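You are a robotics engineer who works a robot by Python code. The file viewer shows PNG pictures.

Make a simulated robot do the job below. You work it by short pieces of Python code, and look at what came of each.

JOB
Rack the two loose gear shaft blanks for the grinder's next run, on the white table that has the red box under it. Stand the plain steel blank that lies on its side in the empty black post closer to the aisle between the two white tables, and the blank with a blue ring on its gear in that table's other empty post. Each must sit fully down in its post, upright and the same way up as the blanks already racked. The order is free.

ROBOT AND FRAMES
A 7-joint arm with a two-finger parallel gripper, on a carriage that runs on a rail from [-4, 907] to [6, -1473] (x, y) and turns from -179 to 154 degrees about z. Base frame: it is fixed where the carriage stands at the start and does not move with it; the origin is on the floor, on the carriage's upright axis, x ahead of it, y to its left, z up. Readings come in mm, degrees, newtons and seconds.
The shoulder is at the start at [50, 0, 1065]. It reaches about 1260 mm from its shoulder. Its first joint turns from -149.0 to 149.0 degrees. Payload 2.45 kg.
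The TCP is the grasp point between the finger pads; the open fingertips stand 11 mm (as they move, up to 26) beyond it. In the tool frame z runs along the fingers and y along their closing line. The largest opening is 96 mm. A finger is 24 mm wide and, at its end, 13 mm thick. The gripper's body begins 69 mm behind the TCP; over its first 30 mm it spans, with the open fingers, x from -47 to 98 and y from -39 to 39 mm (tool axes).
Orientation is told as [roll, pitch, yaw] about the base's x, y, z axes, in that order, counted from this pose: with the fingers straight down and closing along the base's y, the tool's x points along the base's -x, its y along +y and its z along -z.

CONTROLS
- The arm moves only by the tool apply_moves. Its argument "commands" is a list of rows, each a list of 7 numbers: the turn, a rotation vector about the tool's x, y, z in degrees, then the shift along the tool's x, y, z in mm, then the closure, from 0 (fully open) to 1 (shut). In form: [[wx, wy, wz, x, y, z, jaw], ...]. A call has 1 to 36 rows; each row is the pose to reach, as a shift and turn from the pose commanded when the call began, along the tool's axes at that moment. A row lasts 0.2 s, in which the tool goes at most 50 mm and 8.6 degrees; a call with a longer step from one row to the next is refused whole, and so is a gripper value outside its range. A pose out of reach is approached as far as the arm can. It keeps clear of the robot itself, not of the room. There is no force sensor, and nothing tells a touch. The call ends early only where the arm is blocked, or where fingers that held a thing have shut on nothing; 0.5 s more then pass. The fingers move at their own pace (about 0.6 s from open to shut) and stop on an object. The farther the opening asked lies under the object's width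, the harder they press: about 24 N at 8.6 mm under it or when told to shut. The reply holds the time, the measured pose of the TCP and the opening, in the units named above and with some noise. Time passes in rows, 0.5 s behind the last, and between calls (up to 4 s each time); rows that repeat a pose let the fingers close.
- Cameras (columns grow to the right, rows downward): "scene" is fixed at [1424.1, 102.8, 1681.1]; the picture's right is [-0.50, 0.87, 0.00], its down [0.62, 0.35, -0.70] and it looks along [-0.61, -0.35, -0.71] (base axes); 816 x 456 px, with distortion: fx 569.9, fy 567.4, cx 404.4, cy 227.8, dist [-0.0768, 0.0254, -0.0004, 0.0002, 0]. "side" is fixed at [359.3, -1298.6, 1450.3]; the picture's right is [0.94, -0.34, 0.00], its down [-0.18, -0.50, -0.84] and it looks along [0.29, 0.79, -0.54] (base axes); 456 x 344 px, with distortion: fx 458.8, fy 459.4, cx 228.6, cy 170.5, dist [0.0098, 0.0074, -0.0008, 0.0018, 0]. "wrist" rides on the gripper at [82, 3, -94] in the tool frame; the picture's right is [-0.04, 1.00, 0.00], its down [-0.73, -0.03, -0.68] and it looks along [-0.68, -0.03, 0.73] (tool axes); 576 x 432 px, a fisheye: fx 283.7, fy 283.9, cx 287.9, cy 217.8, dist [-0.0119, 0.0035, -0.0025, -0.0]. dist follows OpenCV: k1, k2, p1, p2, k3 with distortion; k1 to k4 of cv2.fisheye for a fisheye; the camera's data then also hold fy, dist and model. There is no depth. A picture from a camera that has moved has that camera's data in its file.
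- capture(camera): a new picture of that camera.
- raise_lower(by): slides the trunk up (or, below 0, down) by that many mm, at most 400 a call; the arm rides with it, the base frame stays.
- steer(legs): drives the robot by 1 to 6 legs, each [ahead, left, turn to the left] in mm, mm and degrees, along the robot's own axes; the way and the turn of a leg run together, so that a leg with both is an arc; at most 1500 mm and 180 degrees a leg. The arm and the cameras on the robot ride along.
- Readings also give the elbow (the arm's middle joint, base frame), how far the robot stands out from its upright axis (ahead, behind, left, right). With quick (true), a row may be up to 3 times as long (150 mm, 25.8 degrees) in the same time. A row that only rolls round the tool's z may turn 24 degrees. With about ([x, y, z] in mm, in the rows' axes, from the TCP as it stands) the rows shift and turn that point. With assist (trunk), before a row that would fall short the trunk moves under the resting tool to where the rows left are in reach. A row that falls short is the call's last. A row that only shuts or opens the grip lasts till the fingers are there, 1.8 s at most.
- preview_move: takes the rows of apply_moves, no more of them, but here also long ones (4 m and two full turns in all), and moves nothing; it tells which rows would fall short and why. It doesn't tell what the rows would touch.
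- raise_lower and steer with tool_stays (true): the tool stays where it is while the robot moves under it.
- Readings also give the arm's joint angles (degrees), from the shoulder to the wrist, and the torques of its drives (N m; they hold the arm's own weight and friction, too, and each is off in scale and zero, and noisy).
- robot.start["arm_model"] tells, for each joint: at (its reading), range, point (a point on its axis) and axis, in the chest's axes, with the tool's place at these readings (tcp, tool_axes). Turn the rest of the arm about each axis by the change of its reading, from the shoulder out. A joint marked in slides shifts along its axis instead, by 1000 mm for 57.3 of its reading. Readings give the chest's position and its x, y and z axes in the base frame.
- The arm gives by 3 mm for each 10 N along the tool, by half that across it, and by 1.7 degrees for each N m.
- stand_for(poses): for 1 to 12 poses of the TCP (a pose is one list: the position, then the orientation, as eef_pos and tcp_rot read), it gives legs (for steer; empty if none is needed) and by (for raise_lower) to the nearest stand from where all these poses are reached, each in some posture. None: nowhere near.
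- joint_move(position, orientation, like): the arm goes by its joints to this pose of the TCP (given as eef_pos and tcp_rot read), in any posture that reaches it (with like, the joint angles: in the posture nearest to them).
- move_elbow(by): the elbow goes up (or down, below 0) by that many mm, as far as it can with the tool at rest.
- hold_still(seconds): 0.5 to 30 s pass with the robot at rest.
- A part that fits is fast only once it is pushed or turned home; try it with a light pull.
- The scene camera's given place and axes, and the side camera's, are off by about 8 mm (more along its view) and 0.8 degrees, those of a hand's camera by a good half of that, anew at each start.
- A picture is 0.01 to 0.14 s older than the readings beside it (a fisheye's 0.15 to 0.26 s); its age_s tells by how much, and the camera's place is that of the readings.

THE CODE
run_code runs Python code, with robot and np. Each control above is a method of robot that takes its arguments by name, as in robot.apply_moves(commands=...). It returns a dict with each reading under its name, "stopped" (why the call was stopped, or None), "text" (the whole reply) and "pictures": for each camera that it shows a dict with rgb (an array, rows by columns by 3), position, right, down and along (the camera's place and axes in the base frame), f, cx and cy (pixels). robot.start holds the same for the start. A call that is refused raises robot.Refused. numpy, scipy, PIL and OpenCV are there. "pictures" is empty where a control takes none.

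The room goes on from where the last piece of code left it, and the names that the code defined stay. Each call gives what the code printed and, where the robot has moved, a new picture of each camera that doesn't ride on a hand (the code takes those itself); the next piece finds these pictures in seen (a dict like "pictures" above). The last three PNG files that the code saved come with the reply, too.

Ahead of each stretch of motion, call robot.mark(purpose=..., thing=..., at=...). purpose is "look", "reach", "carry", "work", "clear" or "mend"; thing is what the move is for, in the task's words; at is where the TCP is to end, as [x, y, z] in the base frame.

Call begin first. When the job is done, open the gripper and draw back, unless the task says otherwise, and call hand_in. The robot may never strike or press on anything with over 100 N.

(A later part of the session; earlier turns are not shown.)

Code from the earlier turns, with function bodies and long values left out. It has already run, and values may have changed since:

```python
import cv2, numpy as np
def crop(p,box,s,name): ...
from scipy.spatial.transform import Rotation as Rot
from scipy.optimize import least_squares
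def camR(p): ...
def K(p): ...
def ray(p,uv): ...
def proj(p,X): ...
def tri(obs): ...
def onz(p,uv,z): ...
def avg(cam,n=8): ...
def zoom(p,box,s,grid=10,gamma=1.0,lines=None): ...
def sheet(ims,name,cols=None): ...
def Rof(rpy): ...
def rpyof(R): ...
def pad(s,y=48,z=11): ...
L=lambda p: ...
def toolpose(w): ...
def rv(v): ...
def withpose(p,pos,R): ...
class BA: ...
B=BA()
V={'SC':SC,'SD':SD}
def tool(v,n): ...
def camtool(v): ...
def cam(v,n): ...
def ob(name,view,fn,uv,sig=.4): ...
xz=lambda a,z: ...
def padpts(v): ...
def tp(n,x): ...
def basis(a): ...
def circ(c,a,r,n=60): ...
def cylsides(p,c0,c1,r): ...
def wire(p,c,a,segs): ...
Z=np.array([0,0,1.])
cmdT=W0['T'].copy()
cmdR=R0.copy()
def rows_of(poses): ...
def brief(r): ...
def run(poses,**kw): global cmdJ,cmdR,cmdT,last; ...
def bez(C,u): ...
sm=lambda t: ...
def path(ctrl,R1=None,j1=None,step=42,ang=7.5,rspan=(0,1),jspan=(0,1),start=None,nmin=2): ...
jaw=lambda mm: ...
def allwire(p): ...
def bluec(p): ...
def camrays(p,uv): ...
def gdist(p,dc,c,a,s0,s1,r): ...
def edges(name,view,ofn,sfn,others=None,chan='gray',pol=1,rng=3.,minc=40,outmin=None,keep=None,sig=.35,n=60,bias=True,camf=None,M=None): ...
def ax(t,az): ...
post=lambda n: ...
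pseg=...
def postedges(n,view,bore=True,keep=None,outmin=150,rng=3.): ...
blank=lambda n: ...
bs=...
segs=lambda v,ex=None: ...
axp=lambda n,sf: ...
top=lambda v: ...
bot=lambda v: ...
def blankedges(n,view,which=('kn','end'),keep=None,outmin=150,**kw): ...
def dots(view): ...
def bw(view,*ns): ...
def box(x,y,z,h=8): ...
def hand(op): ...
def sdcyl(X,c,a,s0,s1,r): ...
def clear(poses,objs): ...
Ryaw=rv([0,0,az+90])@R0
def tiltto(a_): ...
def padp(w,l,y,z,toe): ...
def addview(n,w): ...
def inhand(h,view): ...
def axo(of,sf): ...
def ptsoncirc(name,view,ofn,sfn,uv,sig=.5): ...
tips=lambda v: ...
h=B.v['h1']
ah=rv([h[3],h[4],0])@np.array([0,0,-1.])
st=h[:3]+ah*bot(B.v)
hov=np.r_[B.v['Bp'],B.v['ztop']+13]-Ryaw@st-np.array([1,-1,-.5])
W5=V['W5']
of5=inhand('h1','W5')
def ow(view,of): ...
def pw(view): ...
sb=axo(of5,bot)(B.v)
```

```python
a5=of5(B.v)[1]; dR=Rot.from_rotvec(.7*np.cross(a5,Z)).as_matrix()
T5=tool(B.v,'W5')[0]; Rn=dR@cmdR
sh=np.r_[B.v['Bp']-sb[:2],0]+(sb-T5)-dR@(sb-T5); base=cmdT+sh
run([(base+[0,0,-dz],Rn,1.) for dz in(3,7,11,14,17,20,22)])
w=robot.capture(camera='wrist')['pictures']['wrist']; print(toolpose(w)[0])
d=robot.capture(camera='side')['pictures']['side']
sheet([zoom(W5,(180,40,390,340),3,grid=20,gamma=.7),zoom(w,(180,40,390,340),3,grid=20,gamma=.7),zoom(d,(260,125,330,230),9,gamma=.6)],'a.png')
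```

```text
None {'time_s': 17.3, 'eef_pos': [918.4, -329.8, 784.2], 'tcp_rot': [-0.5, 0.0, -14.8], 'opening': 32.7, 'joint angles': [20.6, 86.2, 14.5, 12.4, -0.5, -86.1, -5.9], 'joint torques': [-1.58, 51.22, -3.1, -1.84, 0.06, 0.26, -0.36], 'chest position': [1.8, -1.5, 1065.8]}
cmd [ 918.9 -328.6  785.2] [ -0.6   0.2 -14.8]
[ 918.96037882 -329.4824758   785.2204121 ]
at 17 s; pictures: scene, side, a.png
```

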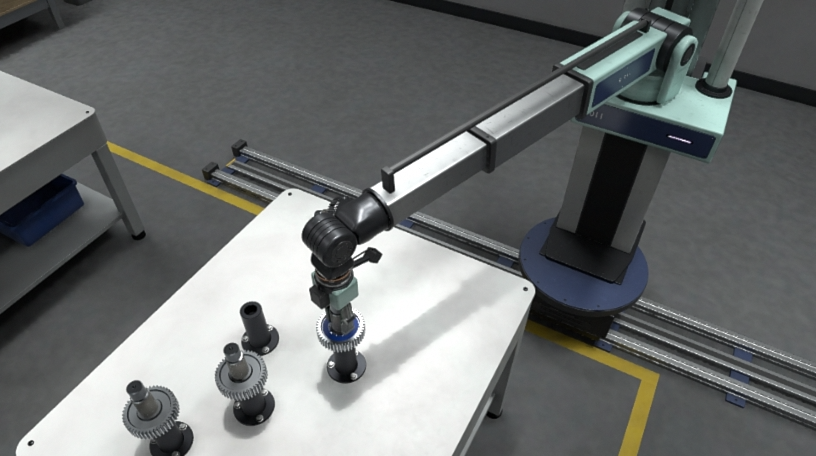

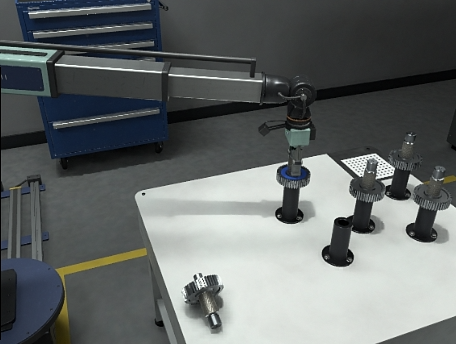

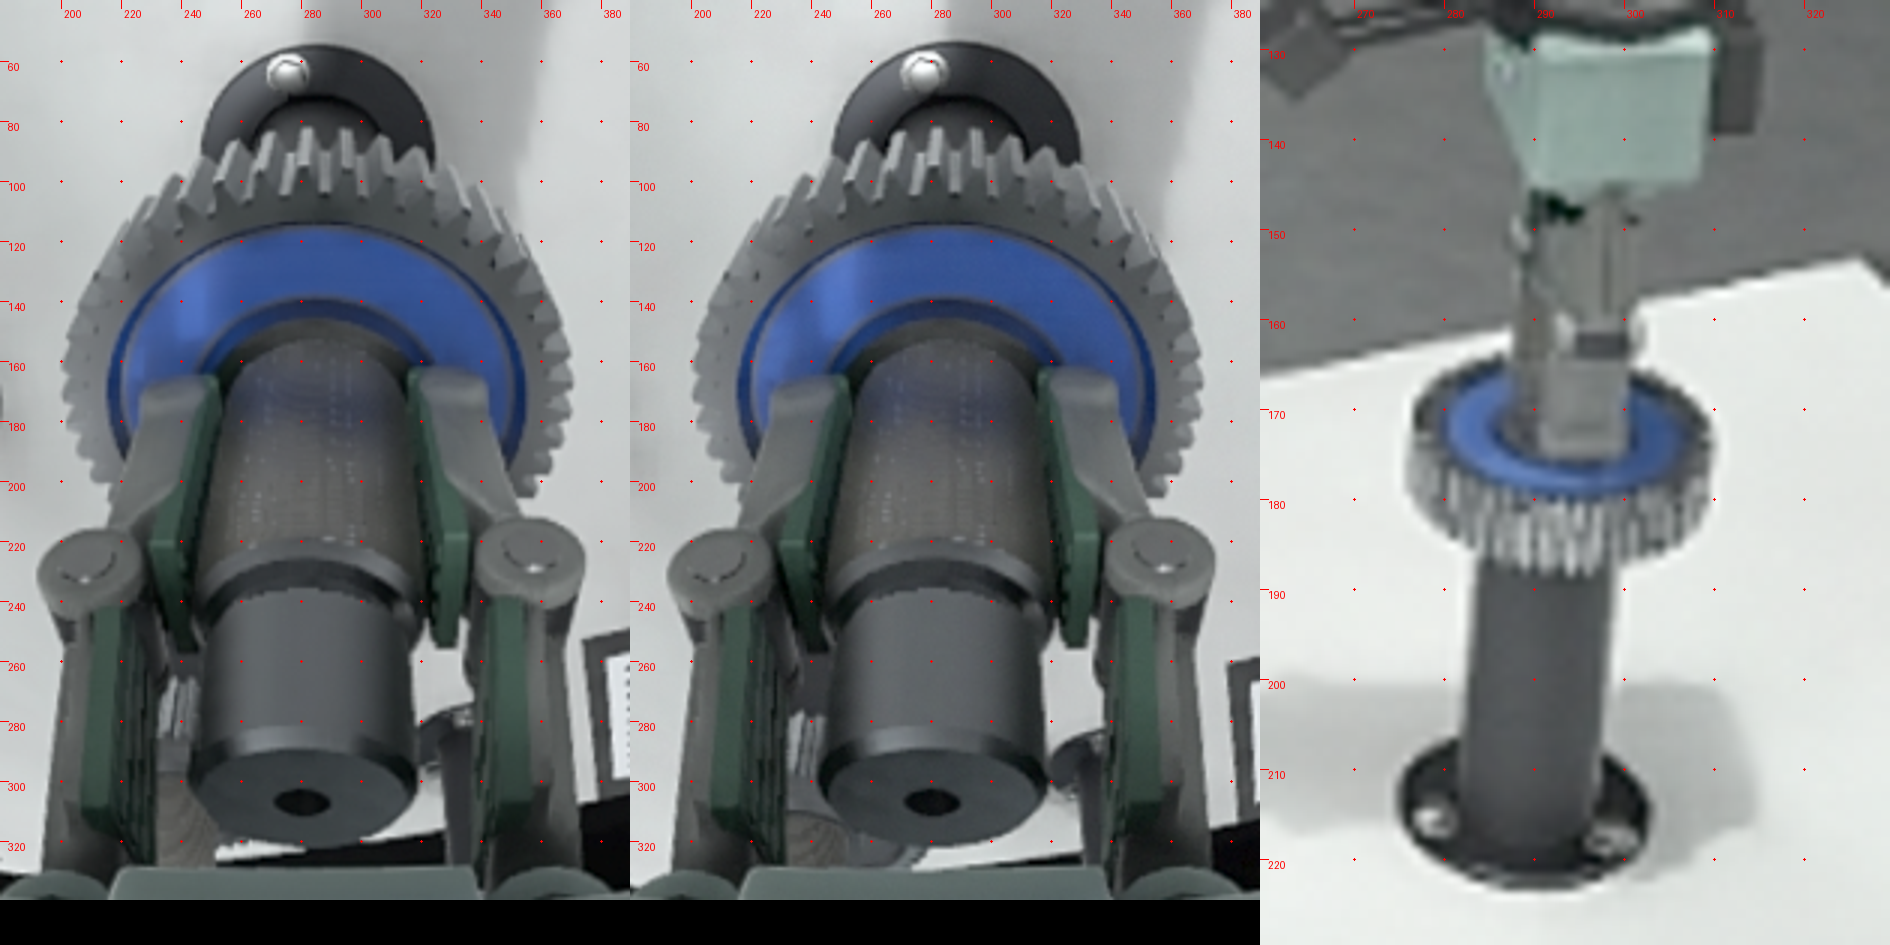

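```python
base=cmdT+[-.5,.2,0]
run([(base+[0,0,-dz],cmdR,1.) for dz in(4,9,13,16,19,21)])
w=robot.capture(camera='wrist')['pictures']['wrist']; print(toolpose(w)[0])
d=robot.capture(camera='side')['pictures']['side']
seat=lambda n:(lambda v:(np.r_[v[n],v['ztop']+v['bd'][1]],Z))
sheet([zoom(w,(180,40,390,340),3,grid=20,gamma=.7),zoom(d,(260,125,330,230),9,gamma=.6,lines=ow('SD',seat('Bp')))],'a.png')
```

```text
None {'time_s': 18.7, 'eef_pos': [919.1, -328.7, 771.1], 'tcp_rot': [-0.6, 0.0, -14.8], 'opening': 32.7, 'joint angles': [20.6, 85.2, 14.5, 12.4, -0.6, -85.1, -5.8], 'joint torques': [-0.46, 39.86, -3.56, -2.21, -0.36, 0.28, -0.33], 'chest position': [1.0, -1.1, 1066.0]}
cmd [ 918.4 -328.4  764.2] [ -0.6   0.2 -14.8]
[ 918.29167137 -328.59765832  770.24554945]
at 19 s; pictures: scene, side, a.png
```

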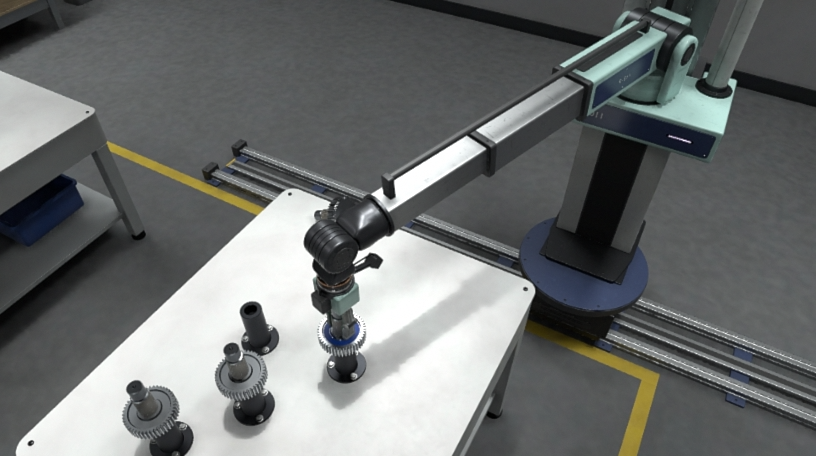

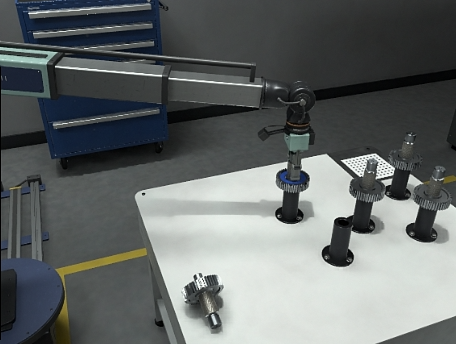

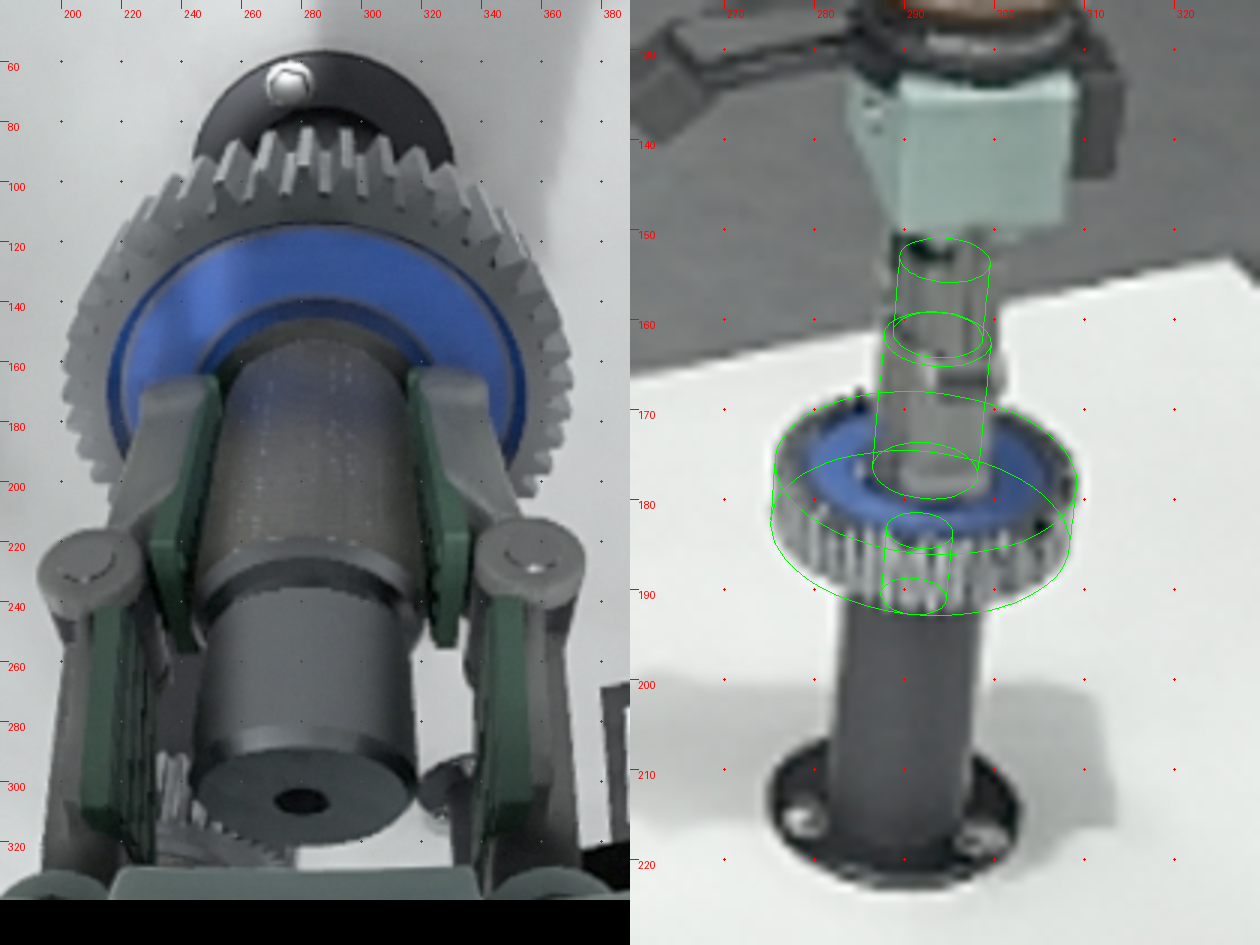

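```python
addview('W6',avg('wrist')); W6=V['W6']; print(W6['T'],rpyof(W6['R']))
addview('SC6',avg('scene')); addview('SD6',avg('side'))
of6=inhand('h1','W6')
B.res.pop('rack',None)
B.add('R3',onz(cam(B.v,'SD'),(410.7,133.8),817)[:2])
rk=lambda n:(lambda v:(np.r_[v[n],v['zR']-v['bd'][5]],Z))
for it in range(2):
    print(postedges('Bp','W6',False,keep=lambda u,v:v<88,outmin=120),postedges('A','W6',True),
      edges('h1gear','SD6',of6,bs['gear'],outmin=180,minc=40,sig=.5,rng=2),
      edges('h1gear','SC6',of6,bs['gear'],outmin=180,minc=40,keep=lambda u,v:v>338,sig=.6,rng=2),
      [edges(n+'gear',vw,rk(n),bs['gear'],lambda v:segs(v,'gear'),outmin=190,minc=40,sig=.6,rng=1.5) for n in('R1','R2') for vw in('SC','SD','W0')],
      [edges(n+'fl',vw,post(n),pseg['fl'],lambda v:[pseg['body'](v)],outmin=190,minc=90,rng=2) for n in('R1','R2') for vw in('SC','SD')],
      edges('R1fl','W1',post('R1'),pseg['fl'],lambda v:[pseg['body'](v)],outmin=170,minc=90,rng=2,keep=lambda u,v:v<320))
    print(B.solve())
B.show(['h1','Bp','A','ztop','zR','zfl','dW6','bd','pd']); B.rms('6'); B.rms('R')
print('blue top',axo(of6,top)(B.v),'gear bottom',axo(of6,lambda v:-v['bd'][1])(B.v),of6(B.v)[1])
sheet([zoom(V['SD6'],(265,145,395,235),8,gamma=.6,lines=ow('SD6',of6)+ow('SD6',rk('R1'))),zoom(V['SC6'],(205,295,375,430),5,gamma=.7,lines=ow('SC6',of6)+ow('SC6',rk('R1')))],'a.png')
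```

```text
[ 918.29167137 -328.59765832  770.24554945] [ -0.58160173  -0.00713702 -14.74544042]
(0, 51, 0) (61, 58, 30) 53 23 [73, 36, 43, 79, 13, 7] [36, 4, 36, 10] 27
192.71354064254155
(0, 44, 0) (61, 59, 30) 53 21 [71, 34, 43, 79, 13, 6] [36, 4, 36, 10] 27
192.73338120231494
h1 [-0.05  0.11 29.16 -0.55 -0.32] +- [0.6  0.11 0.78 0.08 0.23]
Bp [ 917.39 -328.53] +- [0.68 0.35]
A [ 957.86 -532.88] +- [0.75 0.48]
ztop [715.48] +- [0.73]
zR [817.62] +- [0.88]
zfl [606.49] +- [0.8]
dW6 [-0.5   0.63 -0.13  0.07  0.03  0.01] +- [0.34 0.36 0.33 0.07 0.07 0.05]
bd [47.57 22.05 16.5  50.22 13.78 78.61 10.44 26.86 38.61  0.54] +- [0.15 0.58 0.11 0.52 0.06 0.37 0.34 0.73 0.09 0.35]
pd [23.26 13.65 42.19  4.27] +- [0.11 0.12 0.12 0.3 ]
{'Bpfl@W6': 0.19, 'Abody@W6': 0.29, 'Afl@W6': 0.21, 'Abore@W6': 0.92, 'h1gear@SD6': 0.18, 'h1gear@SC6': 0.52}
{'blueRing@SC': 0.53, 'blueRing@SD': 0.15, 'blueRing@W0': 0.58, 'R1top@SC': 0.27, 'R1top@SD': 0.18, 'R1top@W0': 1.96, 'R2top@SC': 0.55, 'R2top@SD': 0.42, 'R2top@W0': 1.38, 'R1base@SC': 0.51, 'tipR@SC': 0.21, 'R1gear@SC': 0.26, 'R1gear@SD': 0.17, 'R1gear@W0': 0.21, 'R2gear@SC': 0.25, 'R2gear@SD': 0.29, 'R2gear@W0': 0.28, 'R1fl@SC': 0.17, 'R1fl@SD': 0.54, 'R2fl@SC': 0.15, 'R2fl@SD': 0.29, 'R1fl@W1': 0.37}
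blue top [ 917.40365717 -328.06281167  819.56563779] gear bottom [ 917.88295695 -328.14271016  718.9087976 ] [-0.00476167  0.00079376  0.99998835]
at 19 s; pictures: none, as the robot has not moved
```

```python
up=cmdT+[0,0,4]
pl=[(up,cmdR,1.),(up,cmdR,jaw(62))]
end=up+[-14,-10,104]
pl+=path([up+[0,0,60],up+[0,0,90],end],start=pl[-1],step=30)
objs={'blue':(*of6(B.v),segs(B.v))}; clear(pl[1:],objs)
robot.mark(purpose='clear',thing='blank with a blue ring',at=list(map(float,end)))
run(pl)
```

```text
{('fing', 'blue'): 5.0, ('link', 'blue'): 14.4, ('body', 'blue'): 19.1, ('cam', 'blue'): 35.7}
None {'time_s': 22.1, 'eef_pos': [902.7, -338.6, 873.8], 'tcp_rot': [-0.6, -0.1, -14.8], 'opening': 61.8, 'joint angles': [21.5, 91.6, 14.1, 12.1, -0.6, -91.5, -6.8], 'joint torques': [-2.29, 34.04, 1.99, 2.18, 0.05, 0.39, -0.24], 'chest position': [0.2, -1.1, 1064.9]}
cmd [ 904.4 -338.4  872.2] [ -0.6   0.2 -14.8]
at 22 s; pictures: scene, side
```

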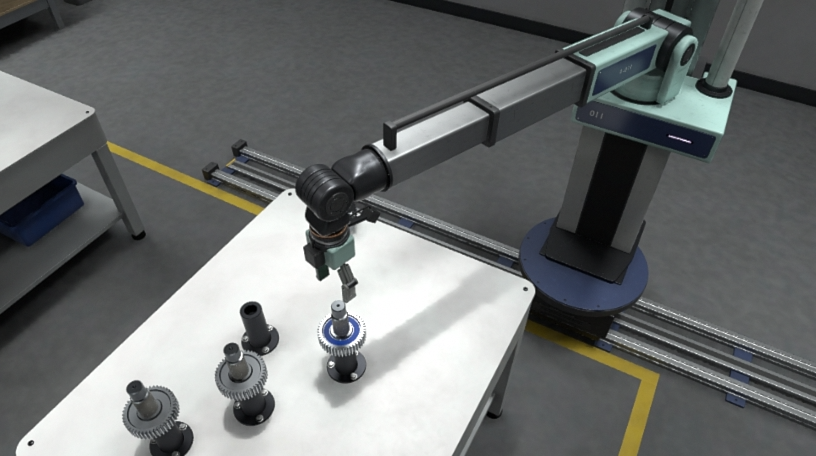

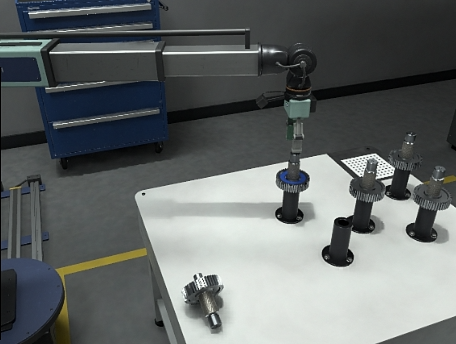

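```python
addview('W7',avg('wrist')); W7=V['W7']; print(W7['T'],rpyof(W7['R']))
addview('SC7',avg('scene')); addview('SD7',avg('side'))
zoom(W7,(0,0,576,432),3,grid=50,gamma=.8,lines=pw('W7')+ow('W7',of6)+ow('W7',rk('R1'))+ow('W7',rk('R2'))).save('d.png')
sheet([zoom(V['SD7'],(265,140,395,235),8,gamma=.6,lines=ow('SD7',of6)+ow('SD7',rk('R1'))),zoom(V['SC7'],(305,280,385,390),8,gamma=.7,lines=ow('SC7',of6))],'e.png')
sheet([zoom(W7,(230,40,380,230),6,gamma=.7),zoom(V['SD7'],(265,140,325,200),12,gamma=.7)],'f.png')
```

```text
[ 903.18986969 -340.93838546  873.30803843] [ -0.65954515  -0.04676816 -14.81887639]
at 22 s; pictures: d.png, f.png
```

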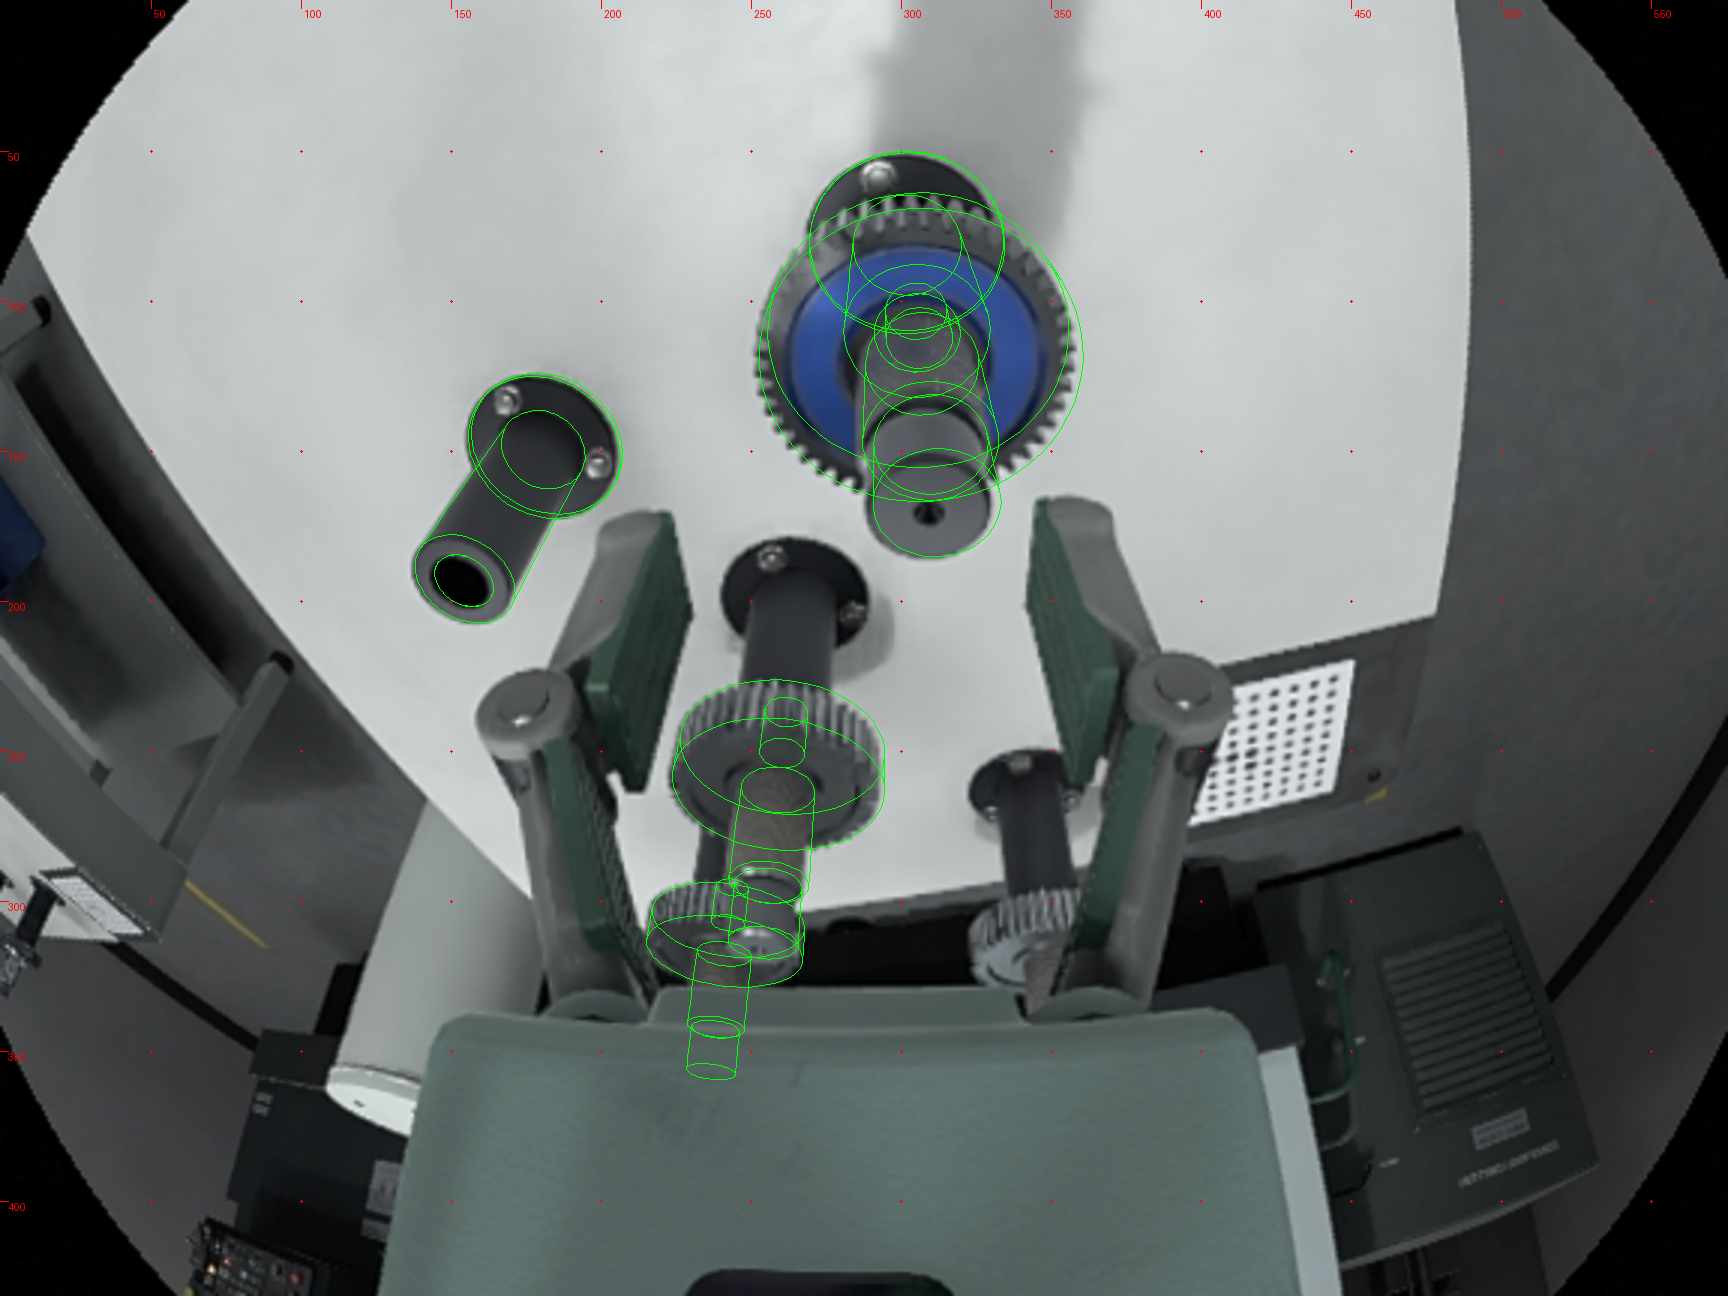

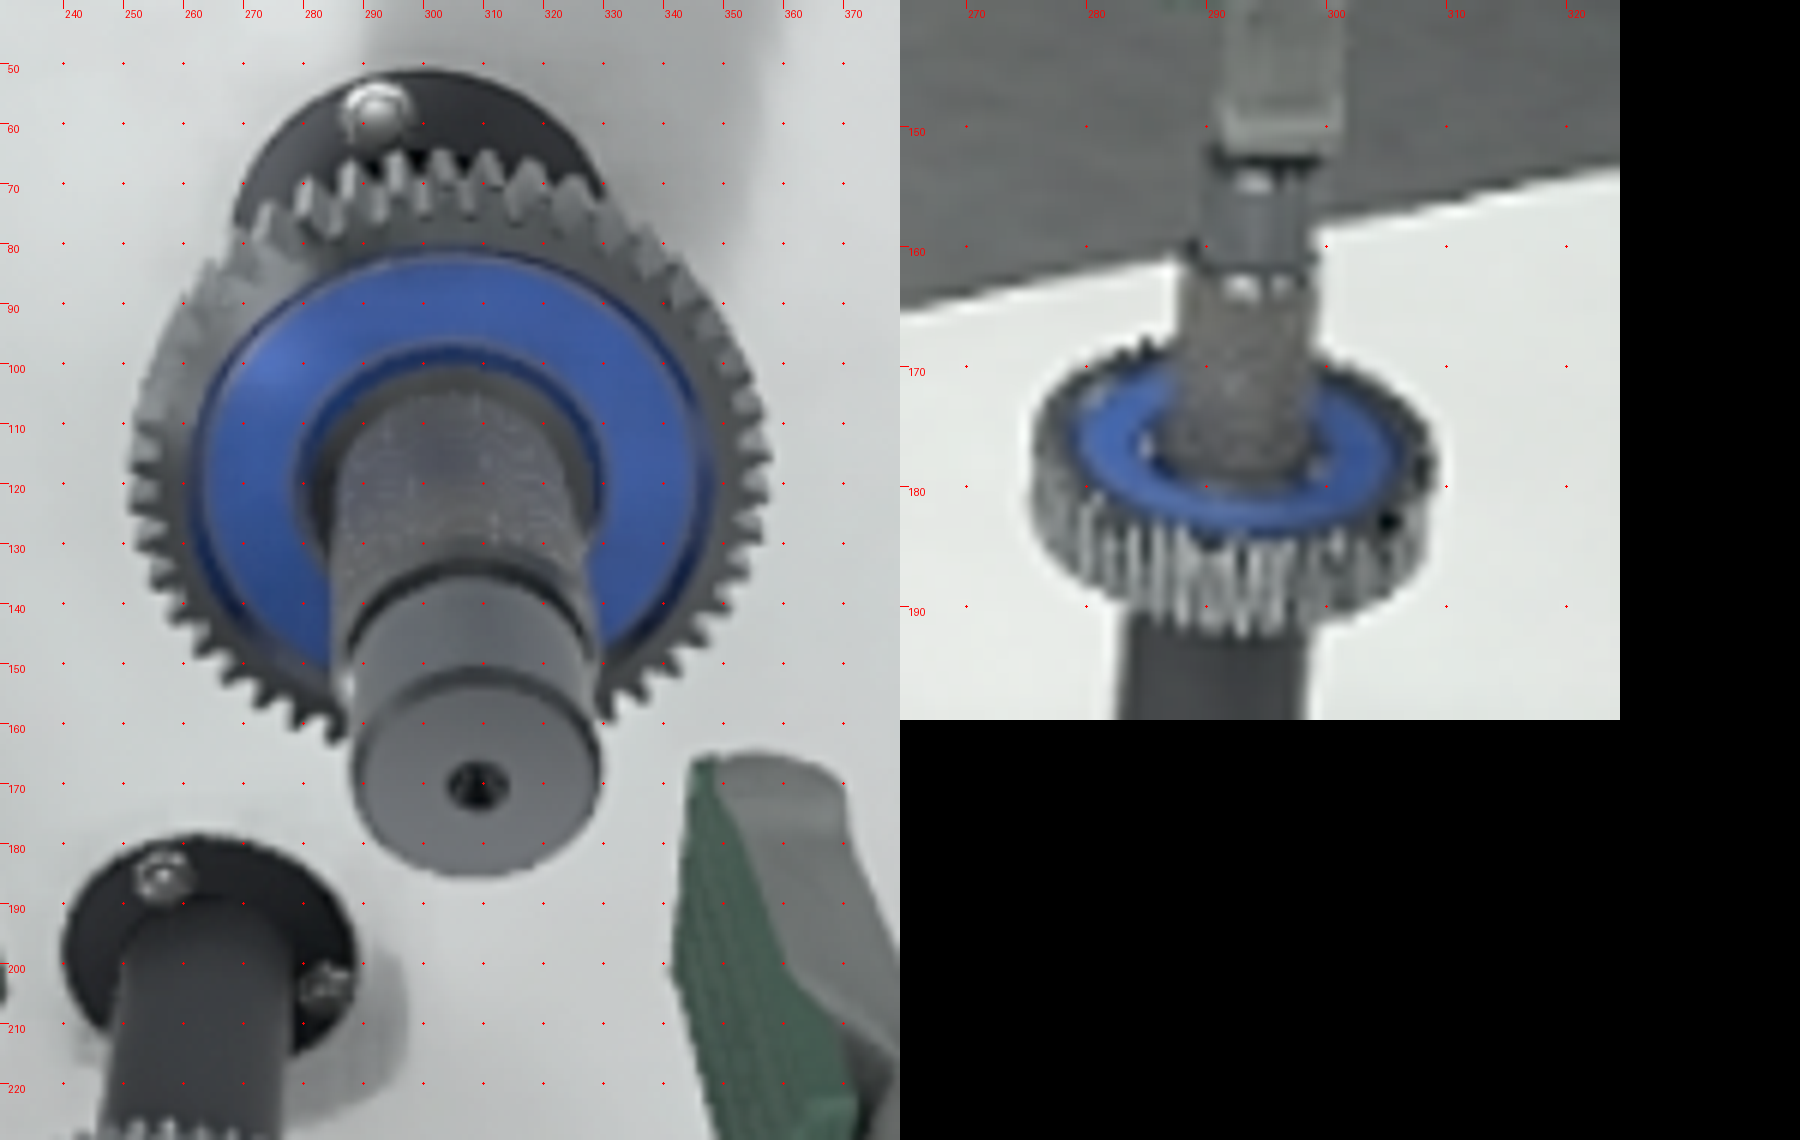

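```python
rec=dict(W0=[(758.3,65,996),(758.8,64.7,996.1)],W1=[(643.6,-310,775),(644.0,-310.5,775.9)],W2=[(600.1,-464.4,736.8),(600.4,-463.3,737.8)],W3=[(608.4,-423,674.1),(609.4,-422.1,674.2)],W4=[(660,-395,750),(660.3,-397.1,750.1)],W5=[(915.1,-327.2,807.2),(914.4,-326.9,806.7)],W6=[(919.1,-328.7,771.1)],W7=[(904.4,-338.4,872.2),(902.7,-338.6,873.8)])
def setprior(n,l): B.pr['d'+n]=(np.r_[np.mean(list(l)+[V[n]['T']],0)-V[n]['T'],0,0,0],np.array([.7,.7,.7,.1,.1,.1]))
for n,l in rec.items(): setprior(n,l)
B.add('b2',np.r_[of6(B.v)[0],0,0])
upr=lambda n:(lambda v:(v[n][:3],rv([v[n][3],v[n][4],0])@Z))
ob('b2top','W7',axo(upr('b2'),top),(309.1,170.3),.3)
ptsoncirc('tips','W7',upr('b2'),tips,[(303,64.2),(310.7,64.4),(318,65.8),(295.5,64.5),(288,66),(281,69),(325.3,68.5)])
ptsoncirc('tips2','W7',upr('b2'),lambda v:(-.5,-.5,v['tipr'][0]),[(285,163.7),(278.5,161),(272.3,157.5),(266.8,153.3),(262,148.3),(331,160),(336.7,156.7),(342,152.5),(346.5,147.5),(358.2,116),(250.8,117.5)])
for it in range(2):
    print(postedges('Bp','W7',False,keep=lambda u,v:v<68,outmin=120),postedges('A','W7',True),postedges('R1','W7',False,keep=lambda u,v:v<224),
      edges('b2gear','SD7',upr('b2'),bs['gear'],lambda v:segs(v,'gear'),outmin=180,minc=40,sig=.5,rng=2),
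      edges('b2gear','SC7',upr('b2'),bs['gear'],outmin=180,minc=40,keep=lambda u,v:v>338,sig=.6,rng=2),
      edges('b2end','SC7',upr('b2'),bs['end'],lambda v:segs(v,'end'),outmin=180,minc=40,rng=2),
      edges('b2kn','SD7',upr('b2'),bs['kn'],lambda v:segs(v,'kn'),outmin=180,minc=40,rng=2),
      edges('b2end','W7',upr('b2'),bs['end'],lambda v:segs(v,'end'),outmin=150,minc=40,rng=4,keep=lambda u,v:v<175),
      edges('b2ring','W7',upr('b2'),bs['ring'],lambda v:[bs['kn'](v)],minc=8,bias=False,rng=2) if it else 0,
      edges('R1gear','W7',rk('R1'),bs['gear'],lambda v:segs(v,'gear'),outmin=170,minc=40,sig=.6,rng=2))
    print(B.solve())
B.show(['b2','Bp','A','R1','ztop','zR','zt','bd','p1','dW7','cW']); B.rms('7')
print('blue top',axo(upr('b2'),top)(B.v))
```

```text
(0, 38, 0) (57, 61, 20) (3, 54, 0) 54 22 43 19 16 0 69
code5:23: RuntimeWarning: invalid value encountered in sqrt
  s.v=un(o.x); C=np.linalg.pinv(o.jac.T@o.jac); sd=np.sqrt(np.diag(C))
213.50685021711524
(0, 30, 0) (57, 65, 30) (0, 53, 0) 54 22 43 19 15 24 73
215.4551492997369
b2 [ 918.05 -328.1   740.31    0.01    0.  ] +- [0.73 0.4  0.88 0.09 0.14]
Bp [ 917.82 -328.72] +- [0.73 0.39]
A [ 958.33 -533.11] +- [0.81 0.55]
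R1 [1092.24 -440.28] +- [0.9  0.58]
ztop [715.29] +- [0.8]
zR [817.62] +- [0.9]
zt [602.65] +- [1.06]
bd [47.64 21.78 16.51 50.58 13.79 79.   10.45 26.72 38.63  1.01] +- [0.14 0.55 0.11 0.51 0.06 0.36 0.34 0.7  0.09 0.32]
p1 [ 569.4  -576.34  646.95  113.4   -86.77] +- [0.78 0.75 0.94 0.26 0.19]
dW7 [0.17 2.02 0.05 0.05 0.04 0.04] +- [0.42 0.4  0.39 0.06 0.07 0.06]
cW [ 2.58 -0.92 -7.92  0.11 -0.18  0.  ] +- [0.18 0.39 0.92 0.06 0.07 0.06]
{'b2top@W7': 0.1, 'tips@W7': 0.68, 'tips2@W7': 0.45, 'Bpfl@W7': 0.24, 'Abody@W7': 0.21, 'Afl@W7': 0.15, 'Abore@W7': 0.47, 'R1fl@W7': 0.22, 'b2gear@SD7': 0.18, 'b2gear@SC7': 0.67, 'b2end@SC7': 0.31, 'b2kn@SD7': 0.41, 'b2end@W7': 0.42, 'b2ring@W7': 0.47, 'R1gear@W7': 0.14}
blue top [ 918.04804864 -328.11495877  819.31089071]
at 22 s; pictures: none, as the robot has not moved
```

```python
AM=robot.start['arm_model']; CH=np.array([0,0,1064.5])
def fk(q):
    T=np.array(AM['tcp'],float); R=np.array(AM['tool_axes'],float).T
    for i in range(6,-1,-1):
        d=q[i]-AM['at'][i]; a_=np.array(AM['axis'][i]); a_=a_/np.linalg.norm(a_); p=np.array(AM['point'][i])
        if AM['slides'][i]: T=T+a_*d*1000/57.3
        else: M=rv(a_*d); T=p+M@(T-p); R=M@R
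    return T+CH,R
def ik(poses,q):
    out=[]; q=np.array(q,float)
    for T,R,j in poses:
        def f(x):
            t,r=fk(x); return np.r_[t-T,200*Rot.from_matrix(r@R.T).as_rotvec(),x[2]-x[3]-2]
        q=least_squares(f,q).x; out.append(q)
    return np.array(out)
cp,ap=blank('p1')(B.v)
def graspof(cp,ap,phi=16,sg=21,zg=2.5):
    n=-Z-ap*(-Z@ap); n/=np.linalg.norm(n)
    z=np.cos(np.radians(phi))*n-np.sin(np.radians(phi))*ap; x=-ap-z*(-ap@z); x/=np.linalg.norm(x)
    R=np.c_[x,np.cross(z,x),z]; return cp+ap*sg-z*zg,R
Tg,Rg=graspof(cp,ap); print(Tg,rpyof(Rg))
pre=Tg-Rg[:,2]*72+ap*3
objs={'blue':(*upr('b2')(B.v),segs(B.v)),'p1':(cp,ap,segs(B.v)),'A':(*post('A')(B.v),[pseg['body'](B.v)]),'R1':(*rk('R1')(B.v),segs(B.v))}
pl=path([cmdT+[-90,-70,15],pre-Rg[:,2]*130+[30,0,20],pre-Rg[:,2]*60,pre],Rg,rspan=(.05,.92),step=44,ang=8.2)
p2=path([Tg],start=pl[-1],step=20)
print(len(pl)); clear(pl,objs); clear(p2,objs); clear([(Tg,Rg,jaw(33))],objs)
Q=ik(pl+p2,last['joint angles']); print(Q.round(0)[::2],Q[-1])
print(robot.preview_move(commands=rows_of(pl+p2))['text'])
```

```text
[ 570.57900097 -597.16239942  640.53594712] [  0.          39.40355234 -86.7677331 ]
19
{('fing', 'blue'): 33.0, ('fing', 'p1'): 30.8, ('fing', 'table'): 69.2, ('link', 'blue'): 69.0, ('link', 'p1'): 57.8}
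{('fing', 'p1'): 4.2, ('fing', 'table'): 14.7, ('link', 'p1'): 10.3, ('link', 'table'): 40.0, ('body', 'p1'): 32.2, ('body', 'table'): 62.5, ('cam', 'p1'): 38.1}
{('fing', 'p1'): -0.0, ('fing', 'table'): 12.3, ('link', 'p1'): 2.2, ('link', 'table'): 37.6, ('body', 'p1'): 32.2, ('body', 'table'): 62.5, ('cam', 'p1'): 38.1}
[[  22.   92.   14.   12.   -1.  -92.   -7.]
 [  24.   92.   14.   12.    0.  -93.   -6.]
 [  28.   91.   14.   12.    2.  -97.   -2.]
 [  33.   90.   14.   12.    6. -102.    3.]
 [  39.   89.   15.   13.    9. -107.   10.]
 [  46.   87.   15.   13.   13. -111.   17.]
 [  51.   84.   16.   14.   16. -113.   24.]
 [  55.   82.   16.   14.   19. -114.   30.]
 [  56.   79.   16.   14.   20. -113.   33.]
 [  56.   78.   16.   14.   21. -112.   33.]
 [  55.   77.   15.   13.   21. -111.   33.]
 [  55.   75.   15.   13.   21. -109.   33.]
 [  54.   74.   15.   13.   21. -108.   33.]] [  54.27309889   74.1654827    14.76185144   12.76185144   20.98447842 -107.71276101   32.85725268]
every row is in reach
at 22 s; pictures: scene, side
```

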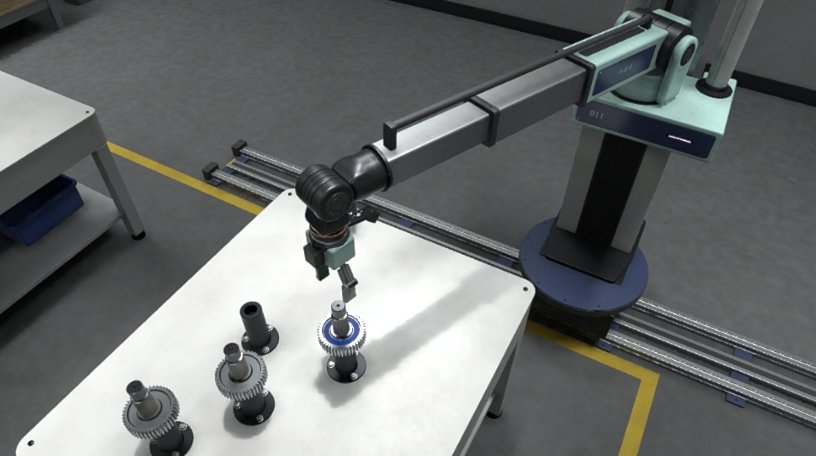

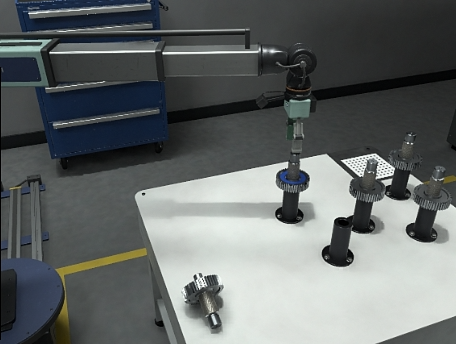

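```python
Tg,Rg=graspof(cp,ap,sg=22.5); pre=Tg-Rg[:,2]*66+ap*3
pl=path([cmdT+[-90,-70,15],pre-Rg[:,2]*100+[30,10,15],pre-Rg[:,2]*45,pre],Rg,rspan=(.05,1),step=44,ang=8.2)
clear(pl,objs); Q=ik(pl,last['joint angles']); print(Q.min(0),Q.max(0))
assert Q[:,5].min()>-113.5
robot.mark(purpose='reach',thing='plain steel blank',at=list(map(float,Tg)))
run(pl)
```

```text
{('fing', 'blue'): 33.0, ('fing', 'p1'): 28.6, ('fing', 'table'): 63.9, ('link', 'blue'): 69.0, ('link', 'p1'): 53.4}
[  21.70489364   77.60787969   13.73483227   11.73483227   -0.66370571 -112.14138527   -6.8916124 ] [ 55.77871309  91.60320624  15.68736596  13.68736596  20.56816601 -91.70203148  32.70792908]
None {'time_s': 26.3, 'eef_pos': [573.2, -644.3, 690.8], 'tcp_rot': [0.0, 39.6, -86.6], 'opening': 61.8, 'joint angles': [55.8, 77.6, 15.4, 13.6, 20.7, -111.6, 32.5], 'joint torques': [-1.58, 35.39, -7.56, -5.52, 0.49, -0.6, -0.34], 'chest position': [0.2, -1.1, 1064.9]}
cmd [ 573.2 -643.1  689.7] [  0.   39.4 -86.8]
at 26 s; pictures: scene, side
```

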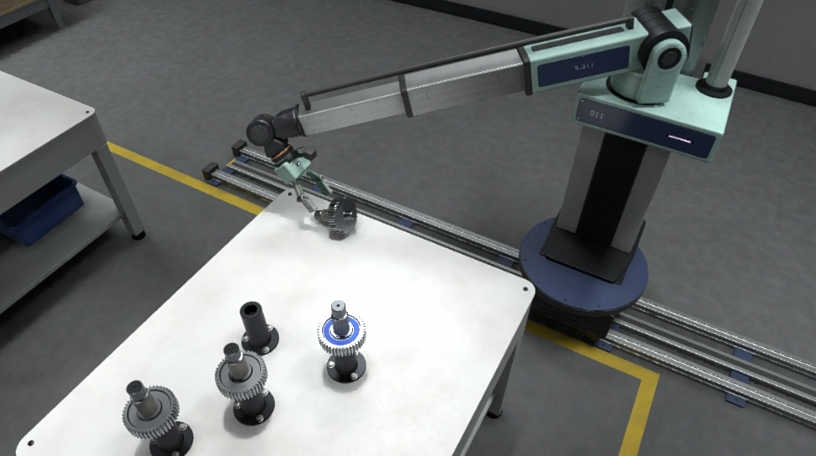

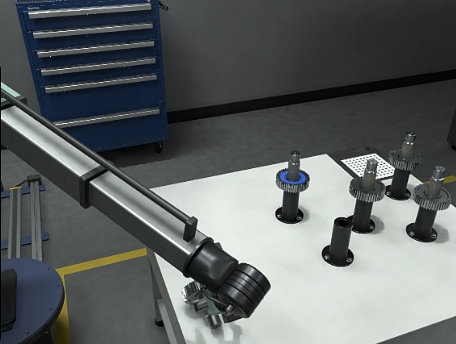

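```python
addview('W8',avg('wrist')); W8=V['W8']; print(W8['T'],rpyof(W8['R'])); setprior('W8',[cmdT,last['eef_pos']]); B.v['dW8']=B.pr['dW8'][0].copy()
addview('SC8',avg('scene')); addview('SD8',avg('side'))
zoom(W8,(0,0,576,432),3,grid=50,gamma=.8,lines=bw('W8','p1')).save('a.png')
zoom(W8,(180,20,390,260),6,gamma=.7).save('b.png')
```

```text
[ 572.4734609  -644.49864201  689.79460381] [  0.15328078  39.62486739 -86.57364412]
at 26 s; pictures: a.png, b.png
```

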